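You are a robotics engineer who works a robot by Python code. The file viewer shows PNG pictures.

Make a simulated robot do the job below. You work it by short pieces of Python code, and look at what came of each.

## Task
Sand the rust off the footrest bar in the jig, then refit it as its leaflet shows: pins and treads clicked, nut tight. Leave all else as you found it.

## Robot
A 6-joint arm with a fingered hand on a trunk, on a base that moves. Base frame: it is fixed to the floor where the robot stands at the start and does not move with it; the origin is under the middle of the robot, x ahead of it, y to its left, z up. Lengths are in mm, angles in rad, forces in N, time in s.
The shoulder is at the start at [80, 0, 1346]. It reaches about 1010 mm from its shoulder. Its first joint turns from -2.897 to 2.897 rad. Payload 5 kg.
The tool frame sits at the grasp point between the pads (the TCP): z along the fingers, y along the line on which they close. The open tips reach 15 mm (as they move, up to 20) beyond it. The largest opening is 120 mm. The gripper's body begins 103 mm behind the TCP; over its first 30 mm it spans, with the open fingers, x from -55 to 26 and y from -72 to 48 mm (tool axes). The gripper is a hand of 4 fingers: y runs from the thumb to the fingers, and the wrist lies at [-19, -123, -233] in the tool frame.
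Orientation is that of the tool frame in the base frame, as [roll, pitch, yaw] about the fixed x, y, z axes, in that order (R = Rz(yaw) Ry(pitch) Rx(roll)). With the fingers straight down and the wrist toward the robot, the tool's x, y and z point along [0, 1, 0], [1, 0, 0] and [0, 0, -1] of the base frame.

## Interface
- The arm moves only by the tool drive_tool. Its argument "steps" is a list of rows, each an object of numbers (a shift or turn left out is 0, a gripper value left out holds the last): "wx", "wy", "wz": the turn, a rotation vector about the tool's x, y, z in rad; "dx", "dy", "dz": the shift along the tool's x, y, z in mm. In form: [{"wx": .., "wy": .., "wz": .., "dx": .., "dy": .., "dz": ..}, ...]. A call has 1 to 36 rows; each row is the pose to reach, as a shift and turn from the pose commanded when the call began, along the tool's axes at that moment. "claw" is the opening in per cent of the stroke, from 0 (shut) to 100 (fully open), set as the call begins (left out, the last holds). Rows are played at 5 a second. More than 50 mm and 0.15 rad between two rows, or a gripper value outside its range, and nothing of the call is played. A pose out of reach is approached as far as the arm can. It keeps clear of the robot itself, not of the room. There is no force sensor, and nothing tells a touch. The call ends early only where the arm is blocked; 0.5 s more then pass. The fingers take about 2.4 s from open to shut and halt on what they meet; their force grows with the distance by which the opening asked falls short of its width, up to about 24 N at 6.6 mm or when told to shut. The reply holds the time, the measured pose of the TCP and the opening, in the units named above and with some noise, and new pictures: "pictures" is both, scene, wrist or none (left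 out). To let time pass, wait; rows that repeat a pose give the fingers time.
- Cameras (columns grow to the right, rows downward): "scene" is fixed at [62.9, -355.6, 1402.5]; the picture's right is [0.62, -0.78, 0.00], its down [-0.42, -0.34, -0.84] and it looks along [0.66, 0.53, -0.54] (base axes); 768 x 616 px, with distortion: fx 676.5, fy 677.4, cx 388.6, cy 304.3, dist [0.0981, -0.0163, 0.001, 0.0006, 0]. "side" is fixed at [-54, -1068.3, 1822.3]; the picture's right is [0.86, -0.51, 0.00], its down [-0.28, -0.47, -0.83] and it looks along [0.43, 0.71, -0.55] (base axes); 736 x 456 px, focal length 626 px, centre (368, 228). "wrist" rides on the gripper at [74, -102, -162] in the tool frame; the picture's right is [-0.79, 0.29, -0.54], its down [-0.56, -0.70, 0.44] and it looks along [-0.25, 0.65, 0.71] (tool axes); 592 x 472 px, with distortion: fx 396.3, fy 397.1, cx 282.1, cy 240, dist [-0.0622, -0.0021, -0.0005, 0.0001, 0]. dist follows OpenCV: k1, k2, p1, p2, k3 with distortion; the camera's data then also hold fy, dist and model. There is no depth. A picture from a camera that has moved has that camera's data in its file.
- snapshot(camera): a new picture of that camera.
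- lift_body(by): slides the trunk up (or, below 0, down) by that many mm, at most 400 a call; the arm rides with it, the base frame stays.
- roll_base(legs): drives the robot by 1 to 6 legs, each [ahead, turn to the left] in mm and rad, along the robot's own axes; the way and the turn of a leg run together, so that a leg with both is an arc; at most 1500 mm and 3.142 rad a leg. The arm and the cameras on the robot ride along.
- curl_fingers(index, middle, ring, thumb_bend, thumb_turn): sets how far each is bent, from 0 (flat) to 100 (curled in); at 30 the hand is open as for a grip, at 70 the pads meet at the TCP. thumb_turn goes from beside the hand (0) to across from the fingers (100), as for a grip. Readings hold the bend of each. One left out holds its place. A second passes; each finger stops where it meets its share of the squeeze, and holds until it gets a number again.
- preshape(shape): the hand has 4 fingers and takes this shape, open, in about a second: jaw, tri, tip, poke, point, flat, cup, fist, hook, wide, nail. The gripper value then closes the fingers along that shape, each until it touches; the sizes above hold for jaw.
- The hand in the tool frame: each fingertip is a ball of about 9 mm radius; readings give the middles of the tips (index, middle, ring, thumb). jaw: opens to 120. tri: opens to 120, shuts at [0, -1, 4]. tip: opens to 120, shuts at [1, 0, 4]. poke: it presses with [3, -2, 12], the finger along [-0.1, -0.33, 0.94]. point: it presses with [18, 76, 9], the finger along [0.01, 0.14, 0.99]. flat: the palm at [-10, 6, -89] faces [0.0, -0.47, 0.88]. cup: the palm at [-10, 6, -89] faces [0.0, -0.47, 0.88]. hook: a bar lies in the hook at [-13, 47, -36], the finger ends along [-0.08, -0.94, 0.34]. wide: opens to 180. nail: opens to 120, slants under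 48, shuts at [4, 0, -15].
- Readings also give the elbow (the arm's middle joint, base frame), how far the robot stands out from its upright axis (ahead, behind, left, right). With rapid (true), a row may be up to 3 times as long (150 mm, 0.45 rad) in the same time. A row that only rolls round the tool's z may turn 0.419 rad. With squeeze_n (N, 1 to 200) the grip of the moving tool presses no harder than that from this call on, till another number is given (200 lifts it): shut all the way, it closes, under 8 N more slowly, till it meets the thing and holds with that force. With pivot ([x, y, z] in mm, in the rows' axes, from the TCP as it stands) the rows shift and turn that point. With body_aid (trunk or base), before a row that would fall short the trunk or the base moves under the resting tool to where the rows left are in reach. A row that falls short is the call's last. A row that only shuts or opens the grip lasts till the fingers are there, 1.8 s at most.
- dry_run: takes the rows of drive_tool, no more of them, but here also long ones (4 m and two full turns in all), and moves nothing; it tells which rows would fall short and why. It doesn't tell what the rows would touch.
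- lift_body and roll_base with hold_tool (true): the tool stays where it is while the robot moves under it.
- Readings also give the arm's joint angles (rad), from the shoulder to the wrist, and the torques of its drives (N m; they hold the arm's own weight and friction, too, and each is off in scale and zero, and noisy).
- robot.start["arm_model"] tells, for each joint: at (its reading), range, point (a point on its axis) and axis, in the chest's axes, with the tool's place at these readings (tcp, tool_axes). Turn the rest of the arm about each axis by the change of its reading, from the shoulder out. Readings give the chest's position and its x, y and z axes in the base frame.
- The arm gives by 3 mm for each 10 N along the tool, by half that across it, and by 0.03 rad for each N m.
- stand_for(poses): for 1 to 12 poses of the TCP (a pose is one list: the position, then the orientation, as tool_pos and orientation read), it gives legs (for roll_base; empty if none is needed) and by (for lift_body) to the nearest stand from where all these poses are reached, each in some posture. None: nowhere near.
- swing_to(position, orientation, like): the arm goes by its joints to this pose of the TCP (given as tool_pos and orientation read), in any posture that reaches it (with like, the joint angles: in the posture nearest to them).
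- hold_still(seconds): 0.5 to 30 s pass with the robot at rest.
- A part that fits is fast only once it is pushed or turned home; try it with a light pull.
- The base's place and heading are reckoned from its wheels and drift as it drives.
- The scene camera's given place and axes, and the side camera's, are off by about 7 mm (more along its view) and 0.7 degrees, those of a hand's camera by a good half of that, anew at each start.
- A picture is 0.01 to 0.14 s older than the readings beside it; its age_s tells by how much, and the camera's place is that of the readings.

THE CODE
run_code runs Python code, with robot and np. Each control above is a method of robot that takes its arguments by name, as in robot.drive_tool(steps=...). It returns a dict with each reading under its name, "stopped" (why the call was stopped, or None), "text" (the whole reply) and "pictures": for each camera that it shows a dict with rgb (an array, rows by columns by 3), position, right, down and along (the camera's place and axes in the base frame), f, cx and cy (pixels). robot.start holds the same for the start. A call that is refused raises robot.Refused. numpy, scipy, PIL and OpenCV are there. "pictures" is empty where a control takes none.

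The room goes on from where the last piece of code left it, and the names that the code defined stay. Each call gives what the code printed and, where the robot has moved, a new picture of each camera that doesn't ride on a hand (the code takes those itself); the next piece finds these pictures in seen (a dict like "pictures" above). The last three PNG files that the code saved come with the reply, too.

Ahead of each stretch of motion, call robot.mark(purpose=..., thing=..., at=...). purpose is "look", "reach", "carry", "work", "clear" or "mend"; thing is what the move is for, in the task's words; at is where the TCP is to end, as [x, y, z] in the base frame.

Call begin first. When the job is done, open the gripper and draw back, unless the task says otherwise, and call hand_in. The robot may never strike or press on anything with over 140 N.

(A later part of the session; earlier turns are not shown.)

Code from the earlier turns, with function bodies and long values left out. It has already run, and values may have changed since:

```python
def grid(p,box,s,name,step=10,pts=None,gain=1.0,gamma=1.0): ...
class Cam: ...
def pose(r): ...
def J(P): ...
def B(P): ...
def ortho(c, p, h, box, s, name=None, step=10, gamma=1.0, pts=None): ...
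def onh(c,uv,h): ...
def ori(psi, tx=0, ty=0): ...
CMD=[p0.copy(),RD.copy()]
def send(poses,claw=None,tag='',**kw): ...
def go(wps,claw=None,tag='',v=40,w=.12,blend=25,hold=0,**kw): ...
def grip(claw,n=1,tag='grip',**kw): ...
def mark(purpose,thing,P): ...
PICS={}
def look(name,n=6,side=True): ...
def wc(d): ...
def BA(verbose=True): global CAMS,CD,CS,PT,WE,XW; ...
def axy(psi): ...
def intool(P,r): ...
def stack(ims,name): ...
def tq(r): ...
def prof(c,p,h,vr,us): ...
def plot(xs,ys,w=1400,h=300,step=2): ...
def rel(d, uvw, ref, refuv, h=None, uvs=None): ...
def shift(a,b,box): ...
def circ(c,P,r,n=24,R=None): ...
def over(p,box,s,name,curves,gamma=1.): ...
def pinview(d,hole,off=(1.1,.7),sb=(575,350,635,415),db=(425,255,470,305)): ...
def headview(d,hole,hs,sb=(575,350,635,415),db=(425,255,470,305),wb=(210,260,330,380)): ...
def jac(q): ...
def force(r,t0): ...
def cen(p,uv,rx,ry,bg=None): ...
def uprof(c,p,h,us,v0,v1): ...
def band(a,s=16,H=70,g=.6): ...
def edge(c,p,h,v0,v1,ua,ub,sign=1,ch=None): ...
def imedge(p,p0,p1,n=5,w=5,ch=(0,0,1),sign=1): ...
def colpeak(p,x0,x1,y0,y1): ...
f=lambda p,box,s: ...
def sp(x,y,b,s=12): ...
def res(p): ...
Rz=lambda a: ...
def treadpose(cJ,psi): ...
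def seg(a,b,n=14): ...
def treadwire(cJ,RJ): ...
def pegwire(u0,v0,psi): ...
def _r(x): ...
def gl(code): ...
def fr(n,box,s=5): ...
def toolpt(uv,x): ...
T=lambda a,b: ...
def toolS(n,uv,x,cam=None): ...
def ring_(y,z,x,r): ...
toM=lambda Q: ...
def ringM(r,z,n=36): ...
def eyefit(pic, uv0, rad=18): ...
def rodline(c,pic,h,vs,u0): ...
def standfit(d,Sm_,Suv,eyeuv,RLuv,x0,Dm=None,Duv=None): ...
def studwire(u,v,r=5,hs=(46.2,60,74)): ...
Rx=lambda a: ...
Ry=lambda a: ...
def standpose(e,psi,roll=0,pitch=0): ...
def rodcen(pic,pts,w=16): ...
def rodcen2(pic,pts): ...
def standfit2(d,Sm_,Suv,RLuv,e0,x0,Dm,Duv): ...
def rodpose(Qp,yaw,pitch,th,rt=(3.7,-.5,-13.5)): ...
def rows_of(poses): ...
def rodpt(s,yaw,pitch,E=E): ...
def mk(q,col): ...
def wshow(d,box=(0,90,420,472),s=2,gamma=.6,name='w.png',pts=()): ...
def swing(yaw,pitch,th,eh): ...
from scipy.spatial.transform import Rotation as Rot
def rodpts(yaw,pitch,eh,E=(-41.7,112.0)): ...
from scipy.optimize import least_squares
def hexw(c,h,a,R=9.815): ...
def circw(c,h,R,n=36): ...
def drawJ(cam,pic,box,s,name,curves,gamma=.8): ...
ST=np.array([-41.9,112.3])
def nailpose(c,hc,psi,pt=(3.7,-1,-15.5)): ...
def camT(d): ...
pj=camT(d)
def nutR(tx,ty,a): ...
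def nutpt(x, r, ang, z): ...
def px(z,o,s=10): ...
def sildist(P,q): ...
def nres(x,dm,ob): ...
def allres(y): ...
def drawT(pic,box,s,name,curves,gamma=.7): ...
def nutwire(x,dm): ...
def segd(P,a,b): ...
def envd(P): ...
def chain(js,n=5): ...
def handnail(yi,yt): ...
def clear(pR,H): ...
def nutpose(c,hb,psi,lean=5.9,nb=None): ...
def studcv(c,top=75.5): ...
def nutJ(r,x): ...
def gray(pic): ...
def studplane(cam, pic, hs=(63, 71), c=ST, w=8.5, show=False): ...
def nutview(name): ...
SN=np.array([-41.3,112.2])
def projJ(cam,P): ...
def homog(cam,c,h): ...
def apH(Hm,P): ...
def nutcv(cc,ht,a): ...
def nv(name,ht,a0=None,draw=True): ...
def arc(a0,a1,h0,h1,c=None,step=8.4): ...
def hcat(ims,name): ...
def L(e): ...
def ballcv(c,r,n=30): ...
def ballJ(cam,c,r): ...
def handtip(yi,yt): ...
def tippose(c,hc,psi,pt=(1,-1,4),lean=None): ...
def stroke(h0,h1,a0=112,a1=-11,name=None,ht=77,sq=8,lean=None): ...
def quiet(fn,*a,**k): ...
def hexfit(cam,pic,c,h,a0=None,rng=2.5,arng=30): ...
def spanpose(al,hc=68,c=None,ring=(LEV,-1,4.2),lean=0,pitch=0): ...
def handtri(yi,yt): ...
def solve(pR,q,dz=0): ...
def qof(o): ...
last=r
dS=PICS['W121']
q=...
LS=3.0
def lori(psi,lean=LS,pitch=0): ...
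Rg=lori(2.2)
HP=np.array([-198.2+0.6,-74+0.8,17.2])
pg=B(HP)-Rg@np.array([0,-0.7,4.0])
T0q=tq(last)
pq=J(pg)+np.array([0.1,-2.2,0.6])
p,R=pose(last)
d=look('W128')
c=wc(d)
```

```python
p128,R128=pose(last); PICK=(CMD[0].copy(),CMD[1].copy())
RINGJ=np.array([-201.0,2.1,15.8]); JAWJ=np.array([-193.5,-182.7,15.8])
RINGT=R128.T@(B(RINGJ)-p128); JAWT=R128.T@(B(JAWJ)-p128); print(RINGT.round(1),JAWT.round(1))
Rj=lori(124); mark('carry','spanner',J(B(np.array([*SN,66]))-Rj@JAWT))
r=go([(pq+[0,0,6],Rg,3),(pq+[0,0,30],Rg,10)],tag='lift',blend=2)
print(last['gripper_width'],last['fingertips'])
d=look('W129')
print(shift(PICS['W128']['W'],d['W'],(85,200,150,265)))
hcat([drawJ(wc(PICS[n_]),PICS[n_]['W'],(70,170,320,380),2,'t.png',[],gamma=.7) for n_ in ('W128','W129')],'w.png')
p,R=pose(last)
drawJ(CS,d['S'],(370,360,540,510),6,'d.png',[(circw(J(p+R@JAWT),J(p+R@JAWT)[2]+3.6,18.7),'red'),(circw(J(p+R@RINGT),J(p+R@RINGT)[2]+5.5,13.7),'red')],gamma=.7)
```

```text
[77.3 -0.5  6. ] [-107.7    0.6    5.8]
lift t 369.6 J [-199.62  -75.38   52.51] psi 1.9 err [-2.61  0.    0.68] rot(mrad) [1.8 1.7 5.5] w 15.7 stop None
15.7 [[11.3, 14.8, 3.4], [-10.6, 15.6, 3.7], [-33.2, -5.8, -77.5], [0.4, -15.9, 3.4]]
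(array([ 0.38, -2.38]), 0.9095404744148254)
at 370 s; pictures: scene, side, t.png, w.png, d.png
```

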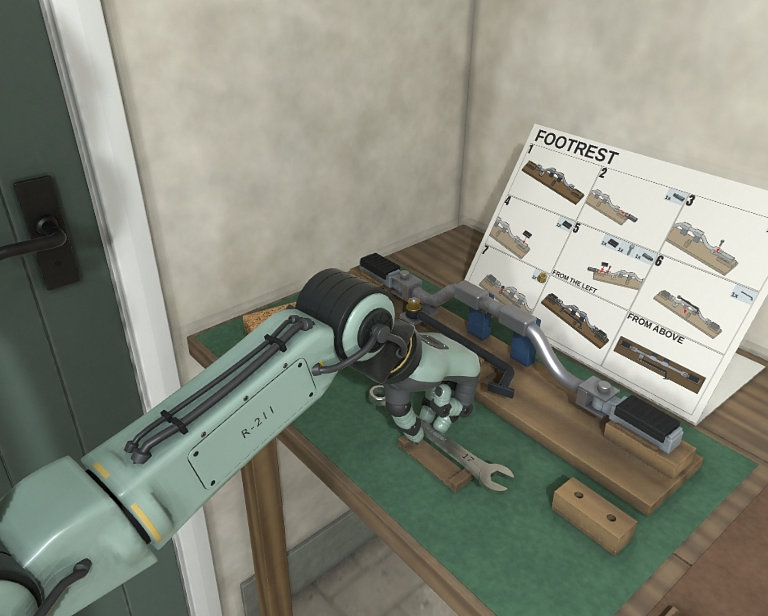

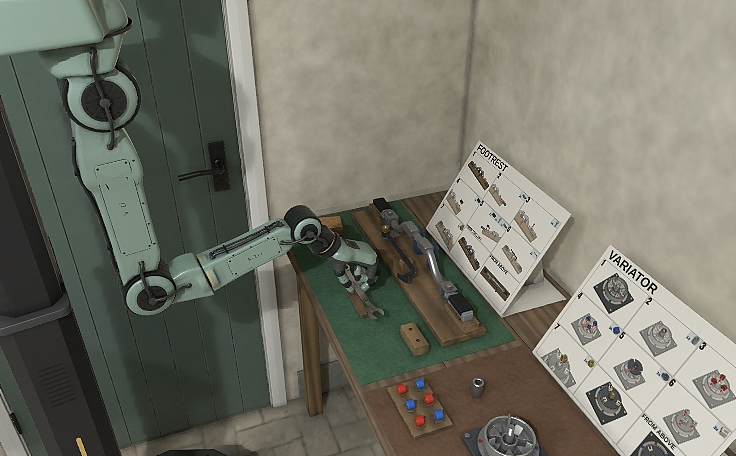

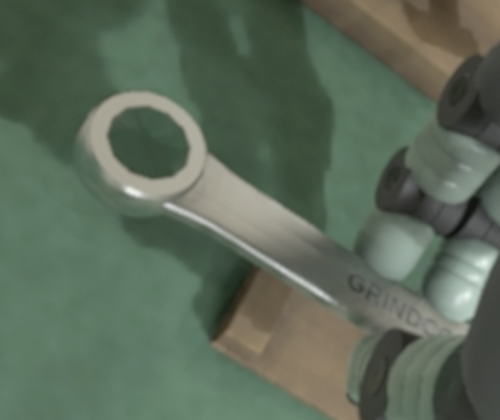

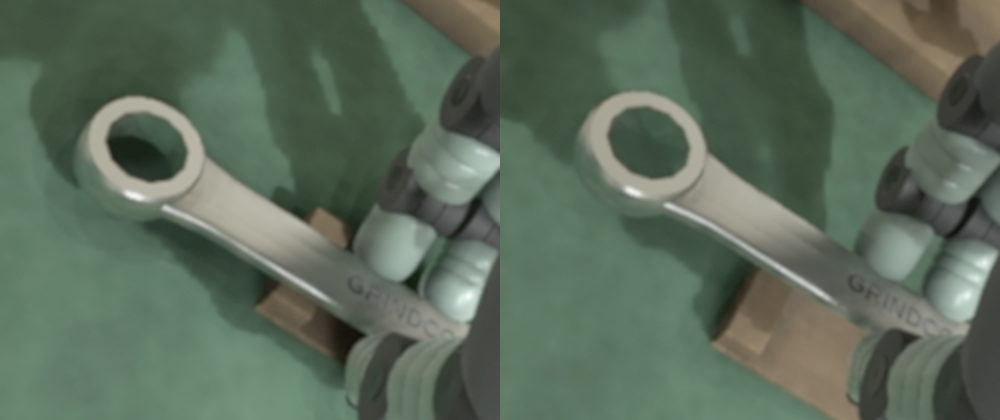

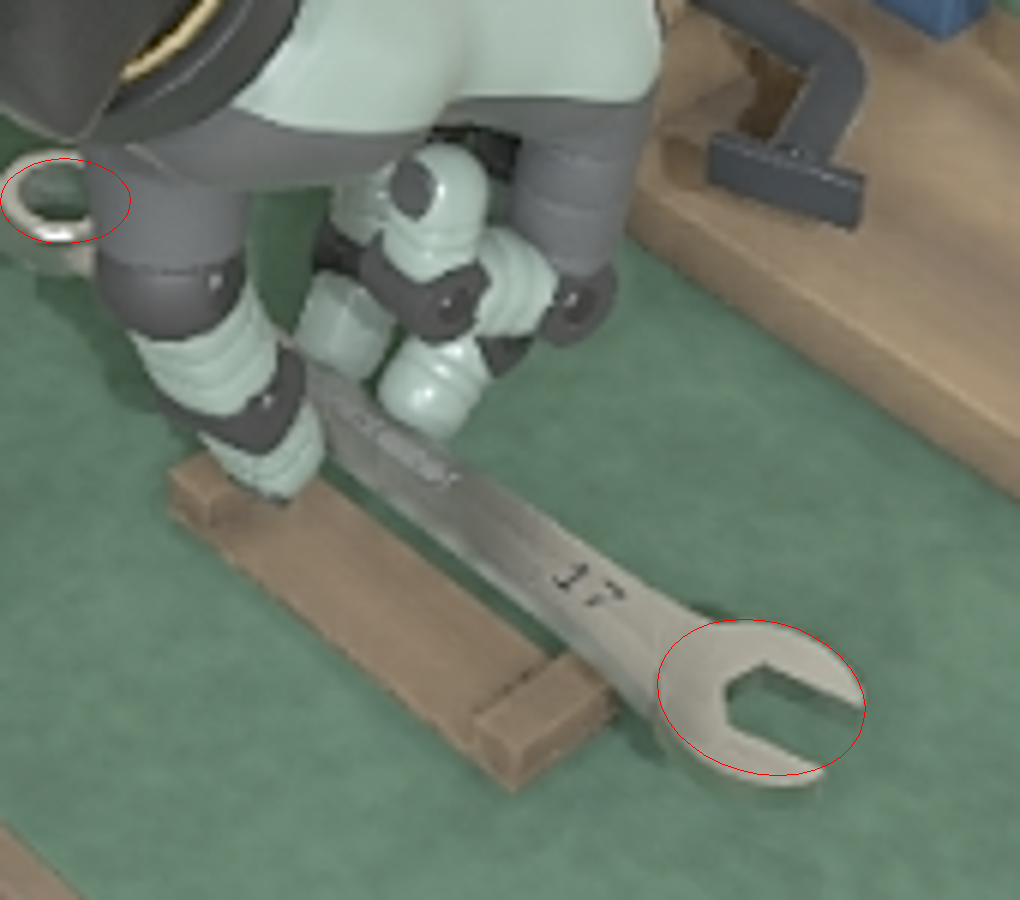

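```python
JAWT0=JAWT.copy(); JAWT=JAWT0+np.array([0,0,2.6]); PIT=1.3
BETA=48.7; bh=np.array([np.cos(np.radians(BETA)),np.sin(np.radians(BETA)),0])
# spanner axis in tool: ring->jaw ; jaw opens 14.5 deg anticlockwise of it
ax_=J(p128+R128@JAWT0)-J(p128+R128@RINGT); a_sp=np.degrees(np.arctan2(ax_[1],ax_[0])); print('axis',a_sp, 'jaw dir at pick',-73.5)
DPSI=-73.5-2.0   # beta = psi + DPSI
PSI=BETA-DPSI; print('psi',PSI)
def jawpose(P,psi,pitch=None,lean=LS):
    R=lori(psi,lean,PIT if pitch is None else pitch); return (B(np.array(P,float))-R@JAWT,R)
pA,RA=jawpose(np.array([*SN,72])-35*bh,PSI)
print('jaw-ring height diff',(RA@(JAWT-(RINGT+[0,0,-1.8])))[2])
pA,RA=jawpose(np.array([*SN,72])-35*bh,PSI,-PIT); print('other sign',(RA@(JAWT-(RINGT+[0,0,-1.8])))[2])
```

```text
axis -87.67595968461583 jaw dir at pick -73.5
psi 124.2
jaw-ring height diff -8.40020222056586
other sign -0.012028301111121147
at 370 s; pictures: none, as the robot has not moved
```

```python
PIT=-1.3
pA,RA=jawpose(np.array([*SN,73])-35*bh,PSI); print(J(pA))
wps=[(np.array([-196,-68,88.]),lori(14,LS,PIT)),(np.array([-180,-25,100.]),lori(70,LS,PIT)),(J(pA)+[-8,-8,16],lori(PSI-4,LS,PIT)),(J(pA),RA,8)]
def spanballs():
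    return [((JAWT[0],JAWT[1]+y,JAWT[2]),3.6,'head') for y in (-15,0,15)]+[((JAWT[0]-11,JAWT[1]+y,JAWT[2]),3.6,'tips') for y in (-12,8)]+[((x,0,6),7,'handle') for x in range(-90,90,15)]
from scipy.spatial.transform import Slerp
pts=[(J(CMD[0]),CMD[1])]+[(w[0],w[1]) for w in wps]; ps=[]
for (a,Ra),(b,Rb) in zip(pts[:-1],pts[1:]):
    sl=Slerp([0,1],Rot.from_matrix([Ra,Rb]))
    for t in (.25,.5,.75,1): ps.append((B(a+(b-a)*t),sl(t).as_matrix()))
print([clear(x,spanballs()+handtri(15,-16))[0] for x in ps])
print(robot.dry_run(steps=rows_of(ps+[jawpose([*SN,67],PSI)]+[jawpose([*SN,67],a) for a in (100,80,60,40,20)]))['text'])
r=go(wps,claw=0,tag='carry spanner',v=35,w=.12,squeeze_n=200)
print(last['gripper_width'],last['fingertips'])
d=look('W130',n=10)
print(shift(PICS['W129']['W'],d['W'],(105,210,175,280)))
p,R=pose(last)
def spcv(p,R): 
    j=J(p+R@JAWT); return [(circw(j,j[2]+3.6,18.7),'red')]
drawJ(CS,d['S'],(360,260,460,360),9,'s.png',spcv(p,R)+nutcv(ST,71.5,19),gamma=.6)
drawJ(CD,d['D'],(345,205,415,275),13,'d.png',spcv(p,R)+nutcv(ST,71.5,19),gamma=.6)
drawJ(wc(d),d['W'],(0,100,592,472),1.6,'w.png',spcv(p,R)+nutcv(SN,71.5,19),gamma=.6)
```

```text
[-153.06   24.5    78.95]
[66.3, 69.2, 72.3, 75.9, 72.7, 42.8, 27.6, 29.2, 33.5, 29.9, 28.3, 27.9, 23.8, 19.6, 15.5, 11.4]
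every row is in reach
fingertips at the last pose, as now bent (base frame): [[734.0, 261.0, 869.0], [738.0, 238.0, 869.0], [717.0, 213.0, 951.0], [706.0, 243.0, 869.0]]
carry spanner t 374.3 J [-153.9    24.77   79.21] psi 124.4 err [-0.84  0.26  0.26] rot(mrad) [-4.3  1.8 -3. ] w 13.1 stop None
13.1 [[10.5, 15.3, 4.8], [-12.3, 14.9, 3.9], [-33.2, -5.8, -77.5], [0.4, -15.4, 3.7]]
(array([ 4.88, -5.  ]), 0.5047765970230103)
at 374 s; pictures: scene, side, s.png, d.png, w.png
```

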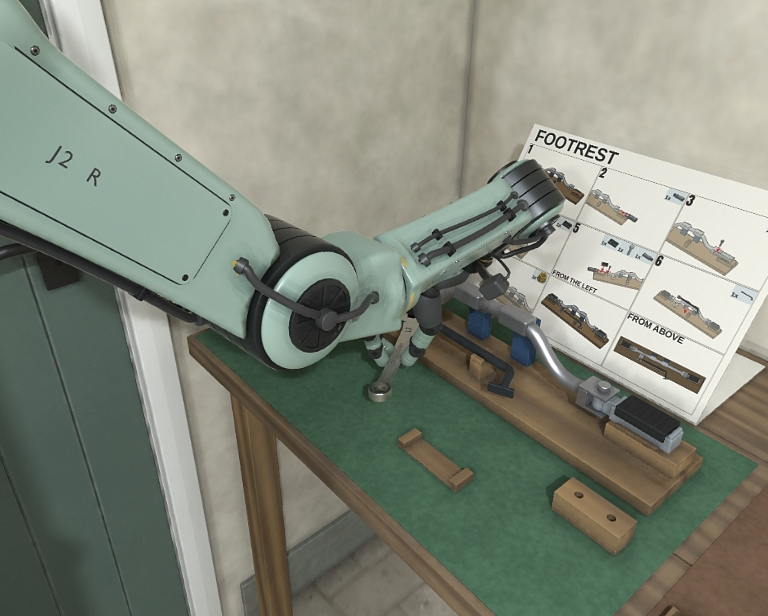

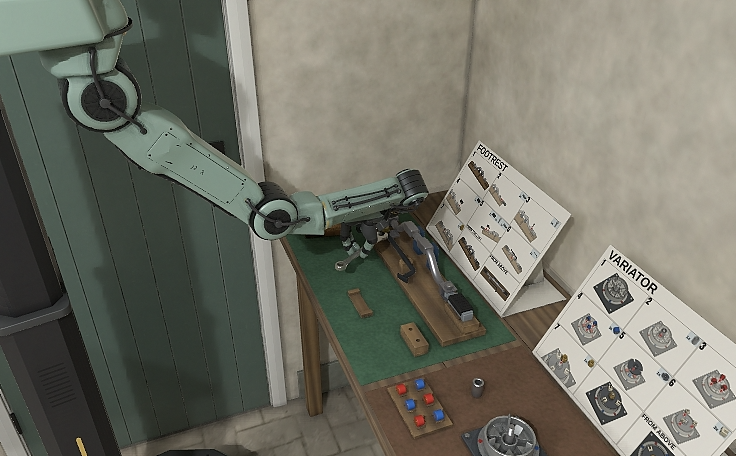

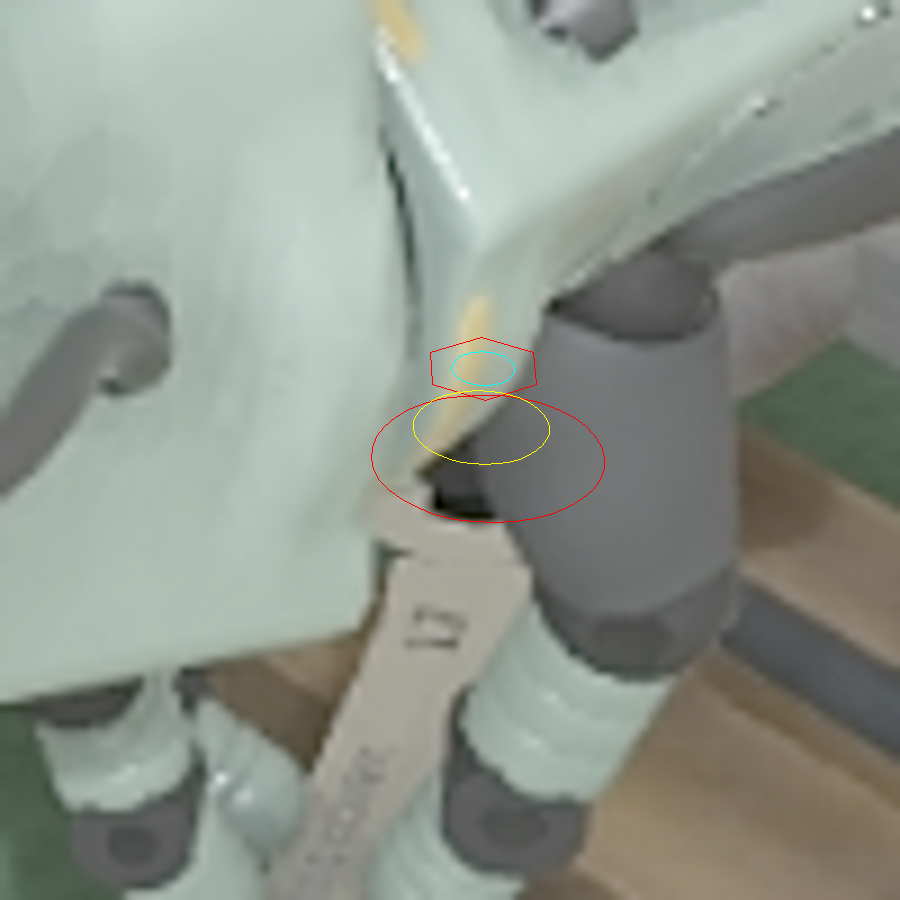

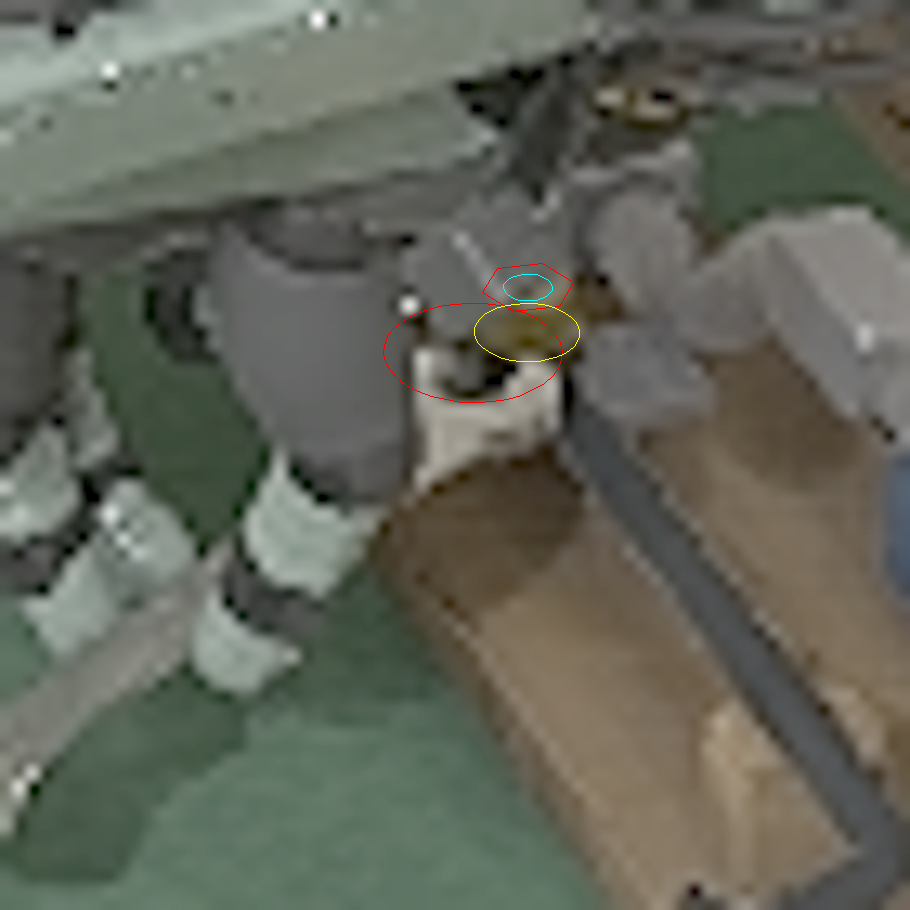

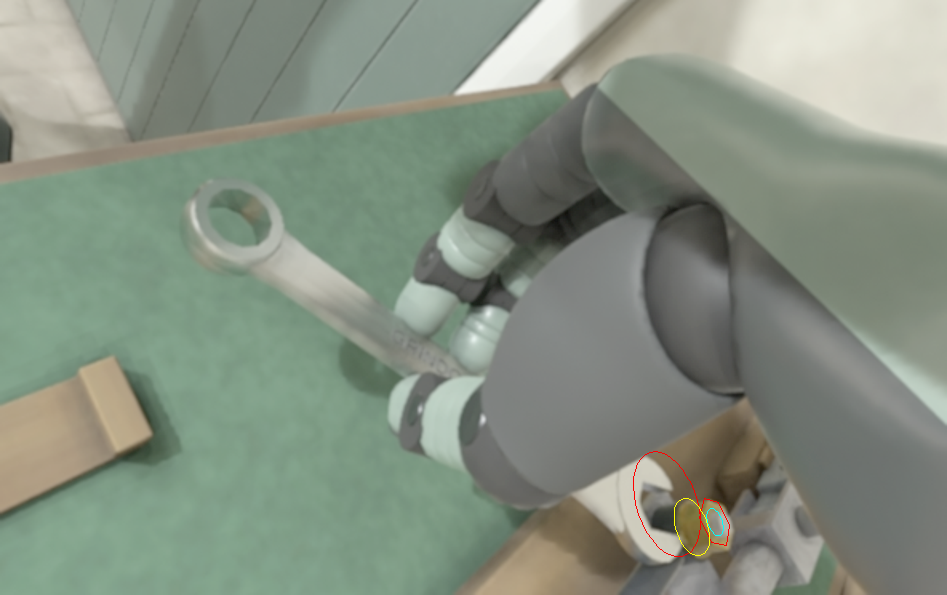

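```python
grid(d['W'],(355,365,475,472),8,'w.png',step=10,gamma=.9)
grid(d['W'],(100,195,220,300),8,'s.png',step=10,gamma=.9)
grid(PICS['W128']['W'],(100,205,220,310),8,'d.png',step=10,gamma=.9)
```

```text
at 374 s; pictures: w.png, s.png, d.png
```

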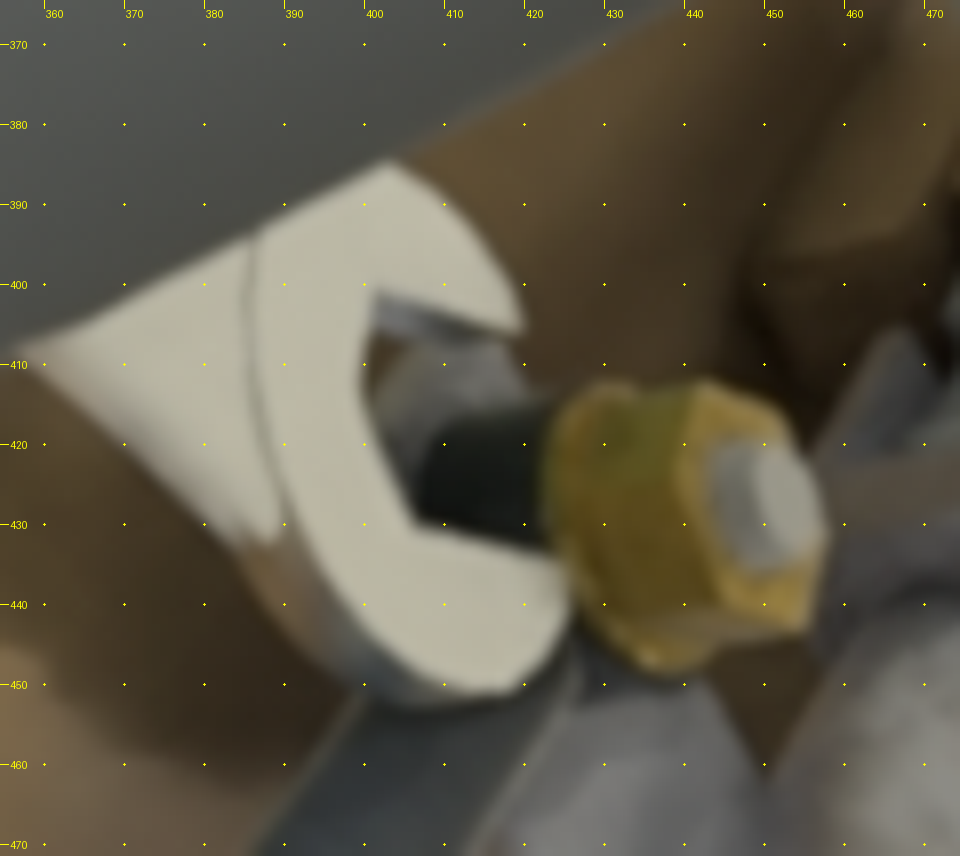

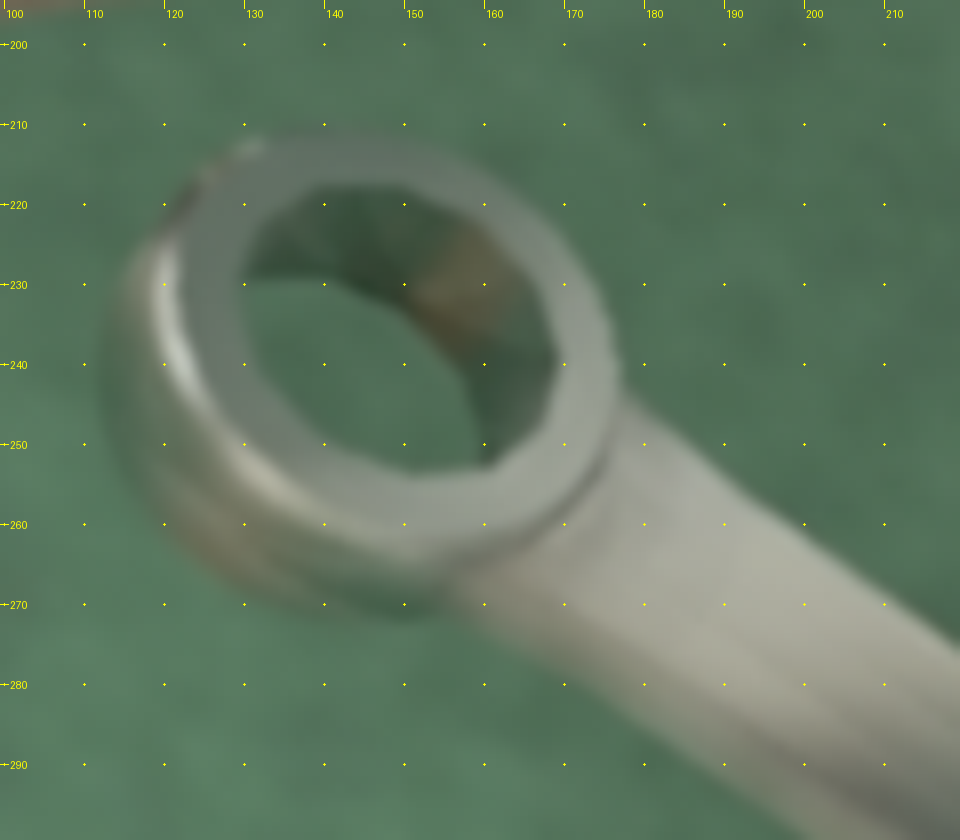

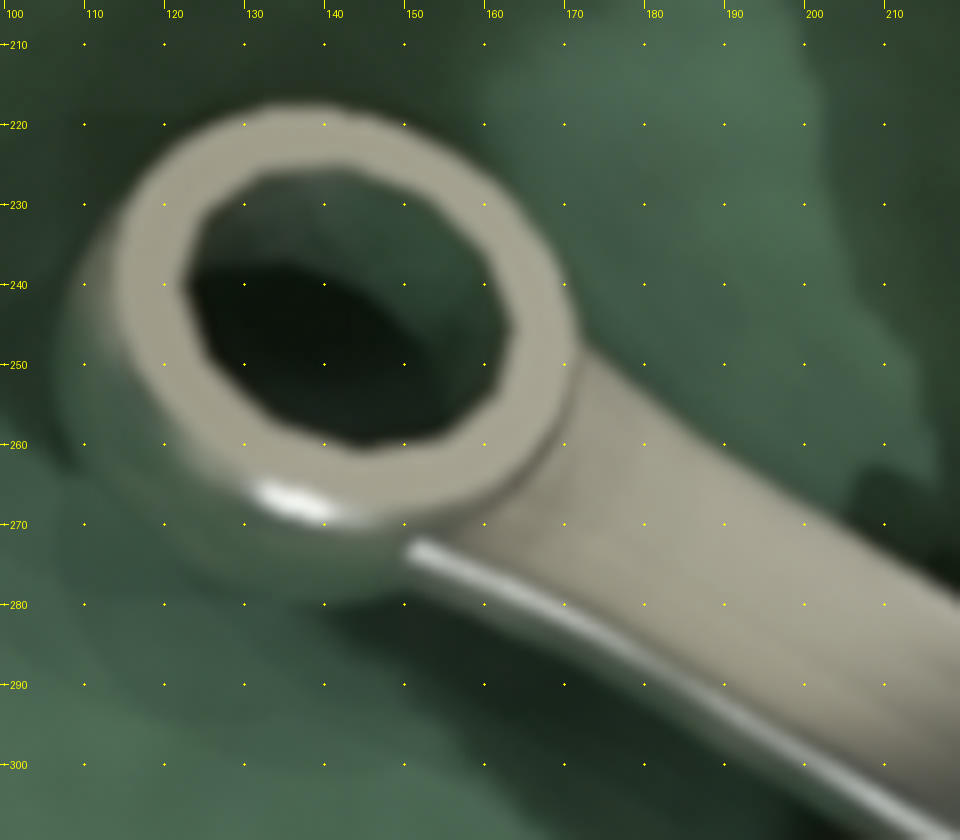

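```python
def toT128(P): return R128.T@(B(np.array(P,float))-p128)
SP=dict(ring=toT128((-201,2.1,21.3)),A=toT128((-186.2,-175.7,19.4)),At=toT128((-181.3,-193.3,19.4)),Bq=toT128((-202.6,-180.4,19.4)),Bt=toT128((-197.0,-198.8,19.4)),apex=toT128((-195.0,-174.0,19.4)),seat=toT128((-193.0,-182.75,15.9)),grip=toT128((-198.2,-75.2,15.9)))
ringoff=np.array([143,242.9])-pj(SP['ring']); print('ring residual at rest',ringoff.round(2))
UP=R128.T@(B(np.array([0,0,1.]))-B(np.zeros(3)))
JD=R128.T@(B(np.array([np.cos(np.radians(-73.7)),np.sin(np.radians(-73.7)),0]))-B(np.zeros(3)))
def spT(x,P): return SP['grip']+x[:3]+Rot.from_rotvec(np.radians(x[3:6])).apply(P-SP['grip'])
def spfit(obs,x0=np.zeros(6),extra=None):
    def res_(x):
        out=[]
        for k,uv in obs.items():
            w=.4 if k=='apex' else 1
            out+=list(w*(pj(spT(x,SP[k]))+(ringoff if k=='ring' else 0)-np.array(uv))/.6)
        out+=list(x[:3]/np.array([1.5,.6,1.0])); out+=[x[3]/6,x[5]/1.5]
        if extra: out+=extra(x)
        return out
    s=least_squares(res_,x0); sd=np.sqrt(np.diag(np.linalg.inv(s.jac.T@s.jac)))
    print('fit',s.x.round(2),'sd',sd.round(2),'res',np.round(s.fun[:2*len(obs)]*.6,1)); return s.x
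xs=spfit(dict(ring=(149.35,235.55),A=(401,400.5),At=(419.8,406.3),Bq=(406.5,430),Bt=(425.5,434.8),apex=(399.7,413)))
def spstate(r,x,pr=True):
    p,R=pose(r); Rx_=Rot.from_rotvec(np.radians(x[3:6])).as_matrix()
    seat=J(p+R@spT(x,SP['seat'])); dv=lambda v:J(p+R@Rx_@v)-J(p)
    jd=dv(JD); up=dv(UP); be=np.degrees(np.arctan2(jd[1],jd[0]))
    f_=np.array([np.cos(np.radians(be)),np.sin(np.radians(be)),0]); l_=np.array([-f_[1],f_[0],0])
    if pr: print('seat',seat.round(1),'beta',round(be,1),'nose down',round(np.degrees(up@f_),1),'left down',round(np.degrees(up@l_),1))
    return seat,be
seat,be=spstate(d['r'],xs)
c=wc(d); cc,aa,sc=hexfit(c,d['W'],SN,71.5,19,2.5,15); print('nut',cc.round(1),aa, 'stud top at',[onh(c,(452.5,426),h).round(1) for h in (74.5,75.5)])
def spcv(r,x):
    p,R=pose(r); W_=lambda P:J(p+R@spT(x,P))
    head=[W_(toT128((-193.4+18.7*np.cos(t),-181.6+18.7*np.sin(t),19.4))) for t in np.radians(np.arange(-40,256,8))]
    ring=[W_(toT128(q)) for q in circw((-201,2.1),21.3,9.4)]
    return [([W_(SP[k]) for k in ('At','A','apex','Bq','Bt')],'magenta'),(head,'magenta'),(ring,'magenta')]
drawJ(c,d['W'],(355,365,475,472),8,'w.png',spcv(d['r'],xs)+nutcv(cc,71.5,aa),gamma=.9)
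drawJ(CS,d['S'],(355,290,445,410),8,'s.png',spcv(d['r'],xs),gamma=.6)
drawJ(CD,d['D'],(330,215,400,280),13,'d.png',spcv(d['r'],xs),gamma=.6)
```

```text
ring residual at rest [-0.23  0.84]
fit [ 0.12 -0.11  0.07  4.53  4.53  0.63] sd [0.25 0.42 0.68 1.43 0.34 0.23] res [-0.1  0.   0.8  0.1 -0.3  0.6 -0.2 -0.4 -0.2 -0.3 -0.  -0.1]
seat [-65.2  85.7  67.1] beta 48.1 nose down 4.2 left down 3.3
nut [-39.4 113.1] 13.974768931453976 stud top at [array([-39.6, 113.5,  74.5]), array([-40.4, 112.2,  75.5])]
at 374 s; pictures: w.png, s.png, d.png
```

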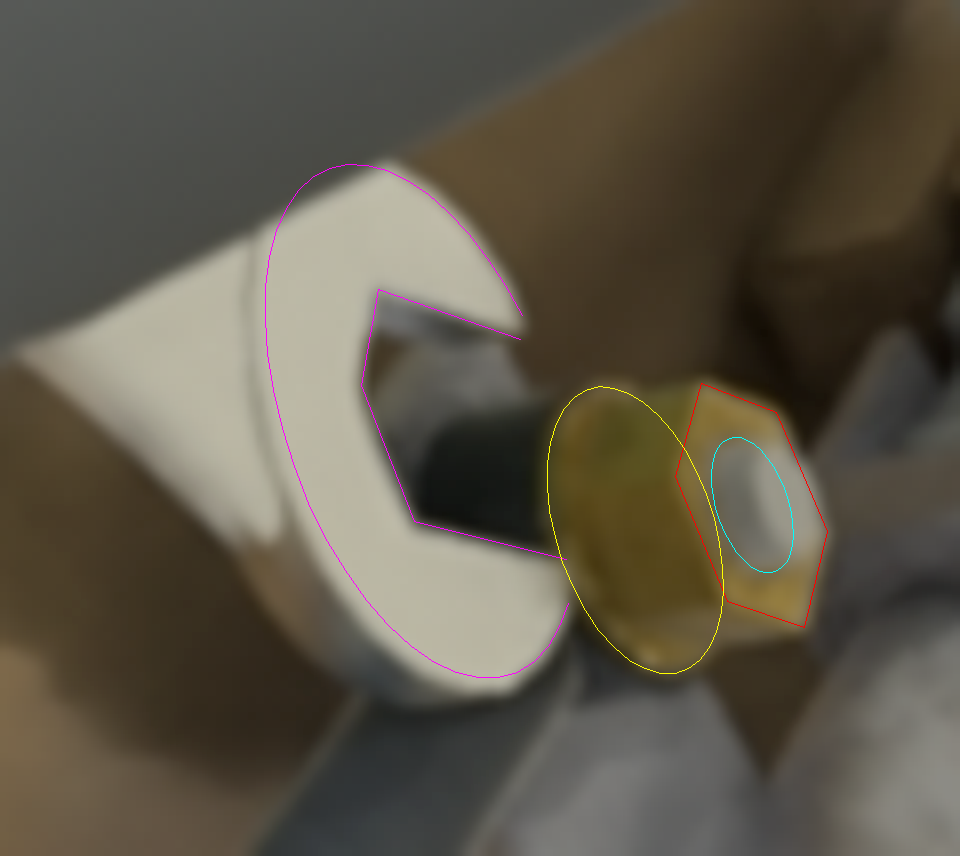

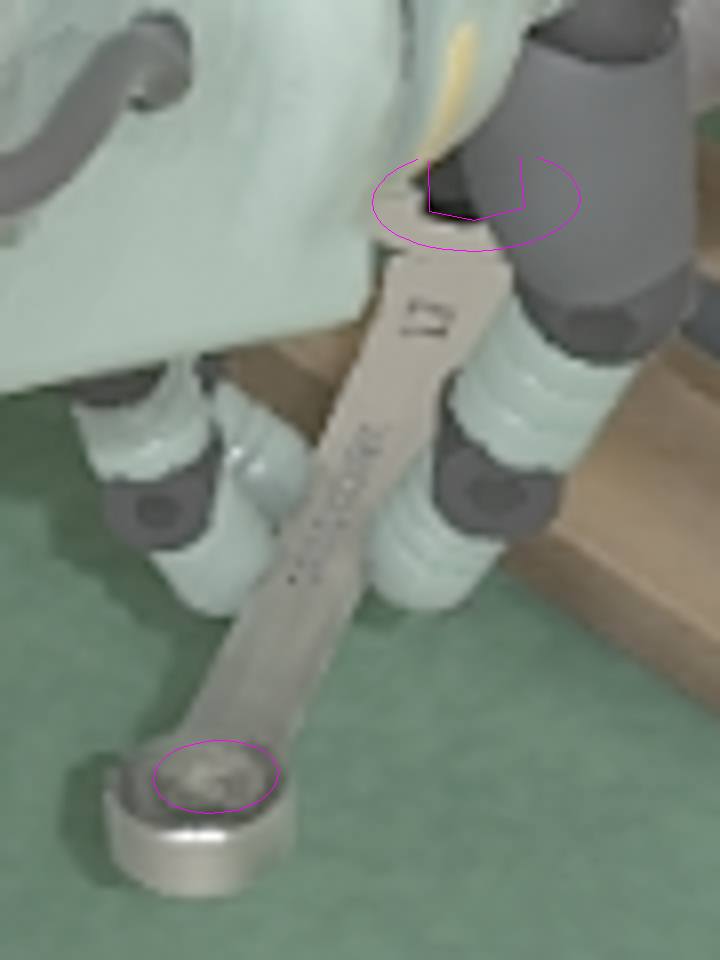

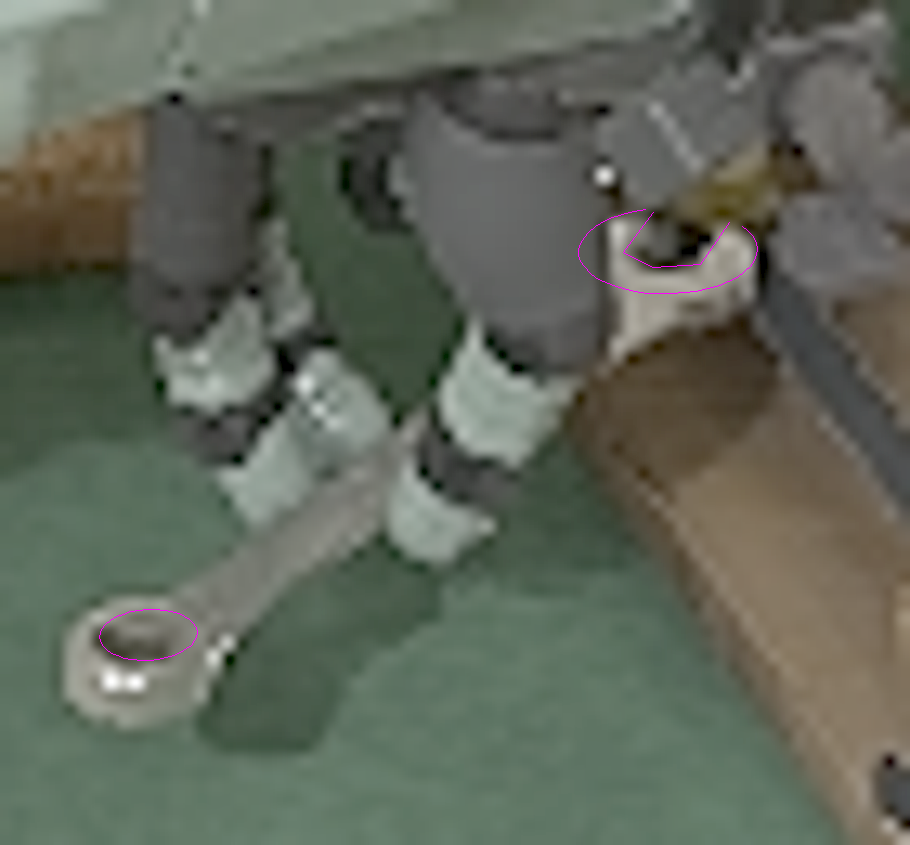

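```python
zc=[(705,383),(677,478),(722,598),(808,628),(828,535),(778,410)]
P=np.array([onh(c,px(z,(355,365),8),71.5) for z in zc]); dd=P-P.mean(0)
print(P.mean(0).round(1),np.degrees(np.angle(np.mean(np.exp(6j*np.arctan2(dd[:,1],dd[:,0]))))/6)+30,np.linalg.norm(dd,axis=1).round(1))
for n_ in ('W125','W126','W128','W129'):
    print(n_,hexfit(CS,PICS[n_]['S'],ST,71.5,17,2,20))
print('W121',hexfit(CS,PICS['W121']['S'],ST,71.5,17,2,20))
def spanner_pose(x,seat,beta,nose=0.,left=0.):
    # hand pose (measured frame) that puts the jaw's seat at 'seat', opening along beta, level
    Rx_=Rot.from_rotvec(np.radians(x[3:6])).as_matrix(); f_t=Rx_@JD; u_t=Rx_@UP
    JRm=np.array([B(e)-B(np.zeros(3)) for e in np.eye(3)]).T
    W_=JRm@Rz(beta)@Rot.from_euler('yx',[nose,-left],degrees=True).as_matrix()
    R=W_@np.c_[f_t,np.cross(u_t,f_t),u_t].T
    return B(np.array(seat,float))-R@spT(x,SP['seat']),R
p,R=spanner_pose(xs,seat,be,4.2,3.3); pm,Rm=pose(d['r']); print((p-pm).round(2),np.degrees(Rot.from_matrix(Rm.T@R).as_rotvec()).round(2))
hcat([drawJ(CS,PICS[n_]['S'],(400,290,428,324),16,'t.png',[(hexw(ST,71.5,a+30,9.85),'red')],gamma=.5) for n_,a in (('W121',18.5),('W129',14))],'s.png')
```

```text
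[-39.3 113.2  71.5] 13.060282791862438 [ 9.8  9.8 10.2 10.   9.8 10.1]
W125 (array([-45.82, 108.9 ]), np.float64(39.670478845228175), np.float64(125.49567557425482))
W126 (array([-41.2 , 112.41]), np.float64(15.78578554510981), np.float64(159.51317784177758))
W128 (array([-41.2, 112.4]), np.float64(15.74024624762843), np.float64(159.7793310501165))
W129 (array([-41.23, 112.38]), np.float64(15.36289546766633), np.float64(159.0382797970022))
W121 (array([-41.2 , 112.46]), np.float64(17.045269763443777), np.float64(139.6599374831878))
[-0.2   0.41 -0.05] [ 0.05 -0.04  0.24]
at 374 s; pictures: t.png, s.png
```

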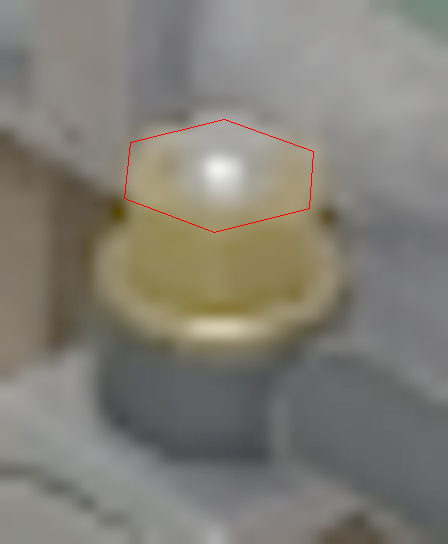

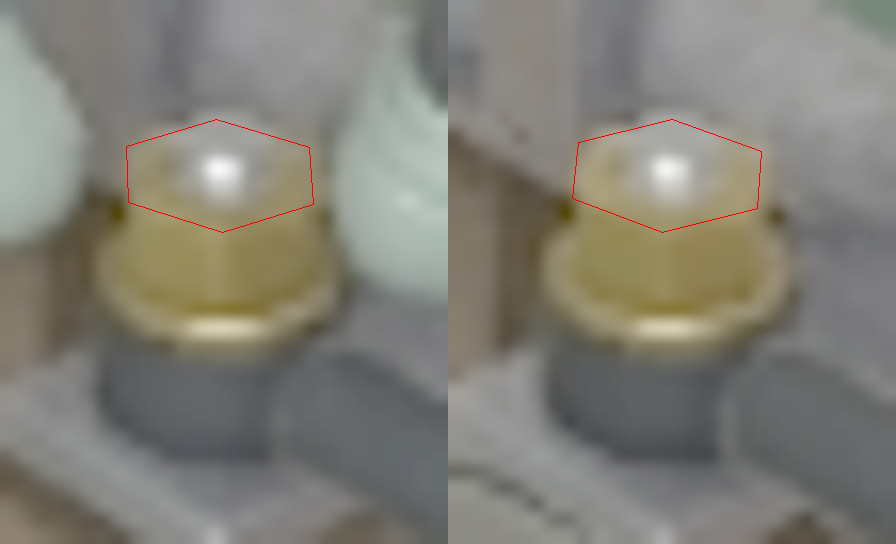

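```python
BETA=44.5; bh=np.array([np.cos(np.radians(BETA)),np.sin(np.radians(BETA)),0]); NW=np.array([-39.8,112.9])
def tocmd(pR,ref):
    (pm,Rm),(pc,Rc)=ref; G=pR[1]@Rm.T
    return (pR[0]+(pc-pm),G@Rc)
ref=(pose(d['r']),(CMD[0].copy(),CMD[1].copy()))
seat0=np.array([*NW,69.2])
ps_=[tocmd(spanner_pose(xs,seat+(seat0-22*bh-seat)*k+[0,0,1.0*np.sin(np.pi*k)],be+(BETA-be)*min(1,k*1.3),4.2-4.7*min(1,k*1.3),3.3-3.3*min(1,k*1.3)),ref) for k in (.2,.5,.8,1)]
print([J(p).round(1) for p,R in ps_]); print(robot.dry_run(steps=rows_of(ps_))['text'].split('\n')[0])
r=send(ps_,None,'line up')
d=look('W131',n=10); c=wc(d)
spstate(d['r'],xs)
drawJ(c,d['W'],(355,365,475,472),8,'w.png',spcv(d['r'],xs)+nutcv(NW,71.5,14.5)[:1],gamma=.9)
drawJ(c,d['W'],(100,185,220,290),8,'s.png',spcv(d['r'],xs),gamma=.9)
```

```text
[array([-152.3,   28.3,   78.1]), array([-150.8,   33.6,   76.3]), array([-149.2,   38.9,   74.1]), array([-147.2,   41.3,   73.9])]
every row is in reach
line up t 375.5 J [-148.15   42.88   73.31] psi 120.8 err [-0.92  1.57 -0.58] rot(mrad) [-2.9  4.5  0.8] w 0.0 stop None
seat [-55.4  98.4  68. ] beta 44.3 nose down -0.3 left down 0.0
at 375 s; pictures: scene, side, w.png, s.png
```

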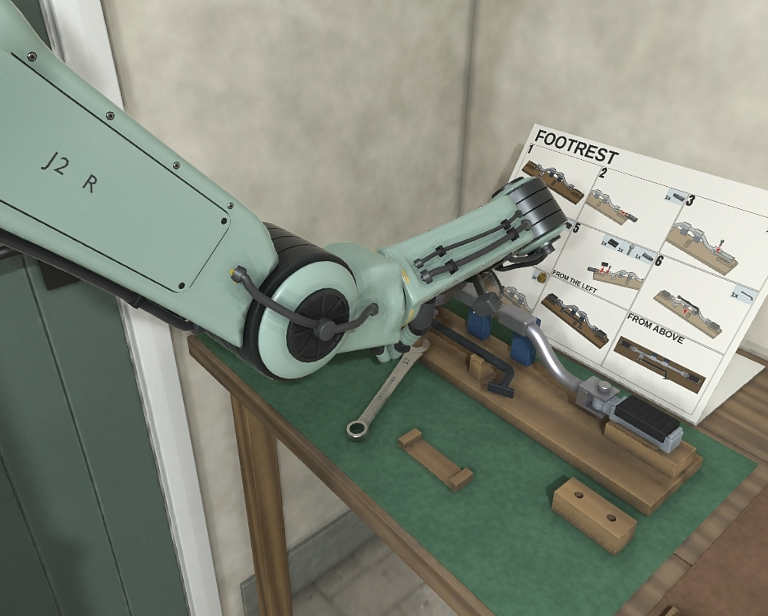

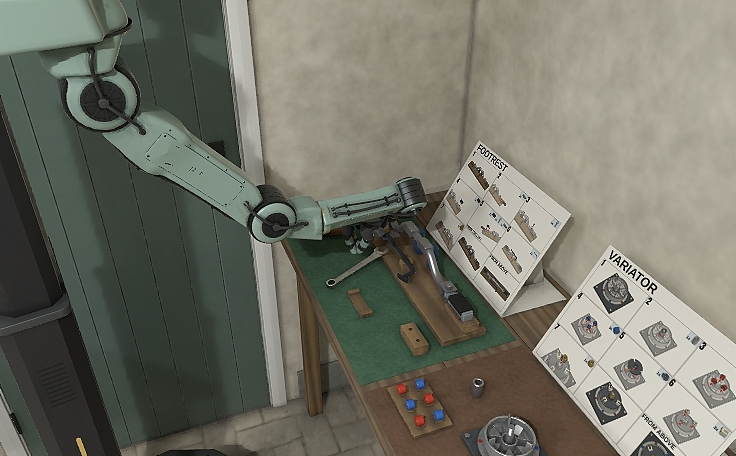

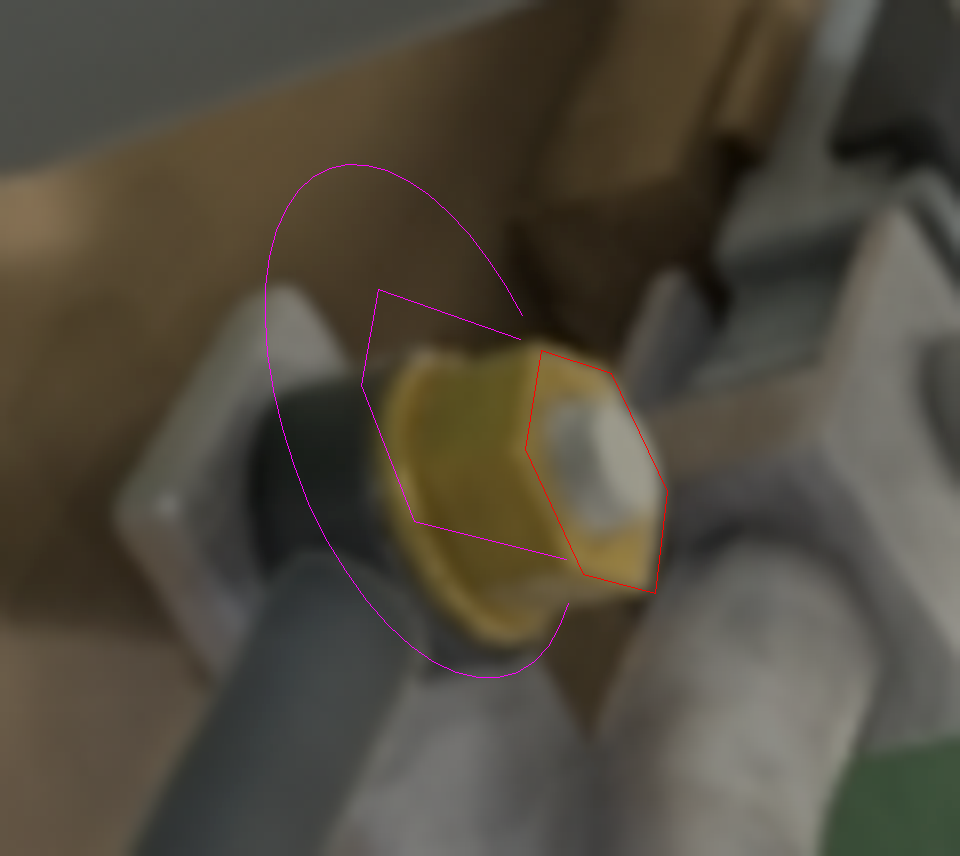

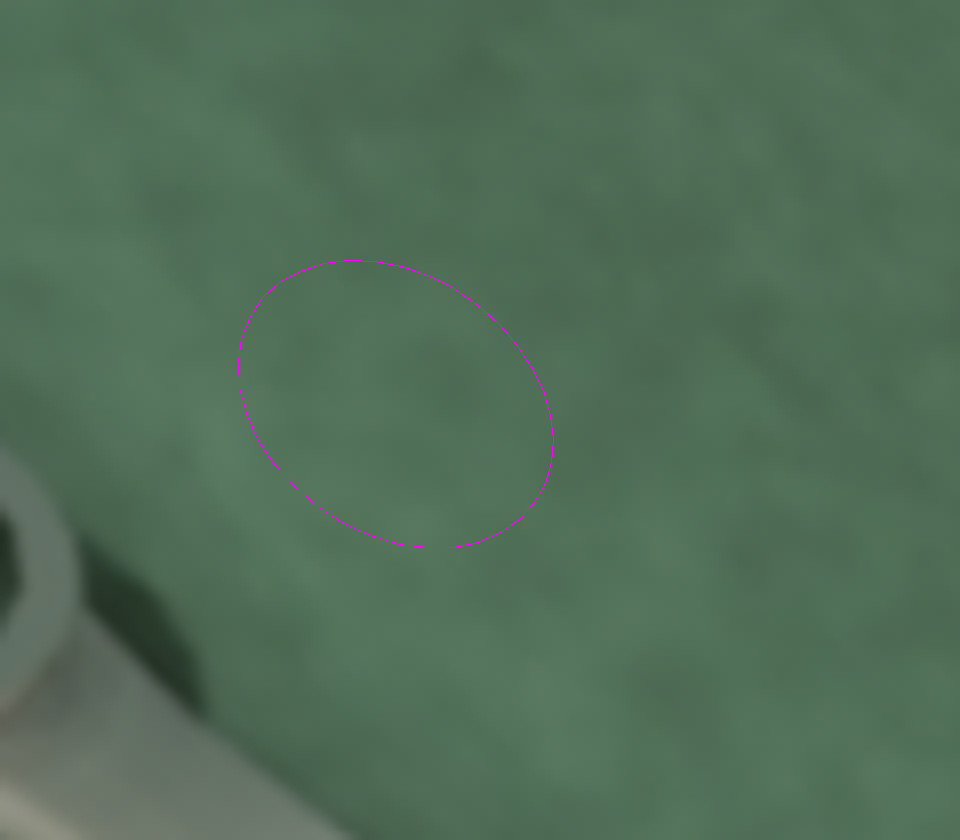

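```python
d=look('W132',n=12); c=wc(d)
print(last['gripper_width'],last['fingertips'])
drawJ(c,d['W'],(0,150,480,472),2,'w.png',[],gamma=.7)
grid(d['S'],(335,320,445,450),7,'s.png',step=10,gamma=.7)
grid(d['D'],(318,235,398,295),11,'d.png',step=10,gamma=.7)
```

```text
0.0 [[12.3, 5.4, 3.6], [-11.2, 4.9, 3.1], [-33.1, -7.5, -69.2], [0.7, -2.7, 2.0]]
at 375 s; pictures: w.png, s.png, d.png
```

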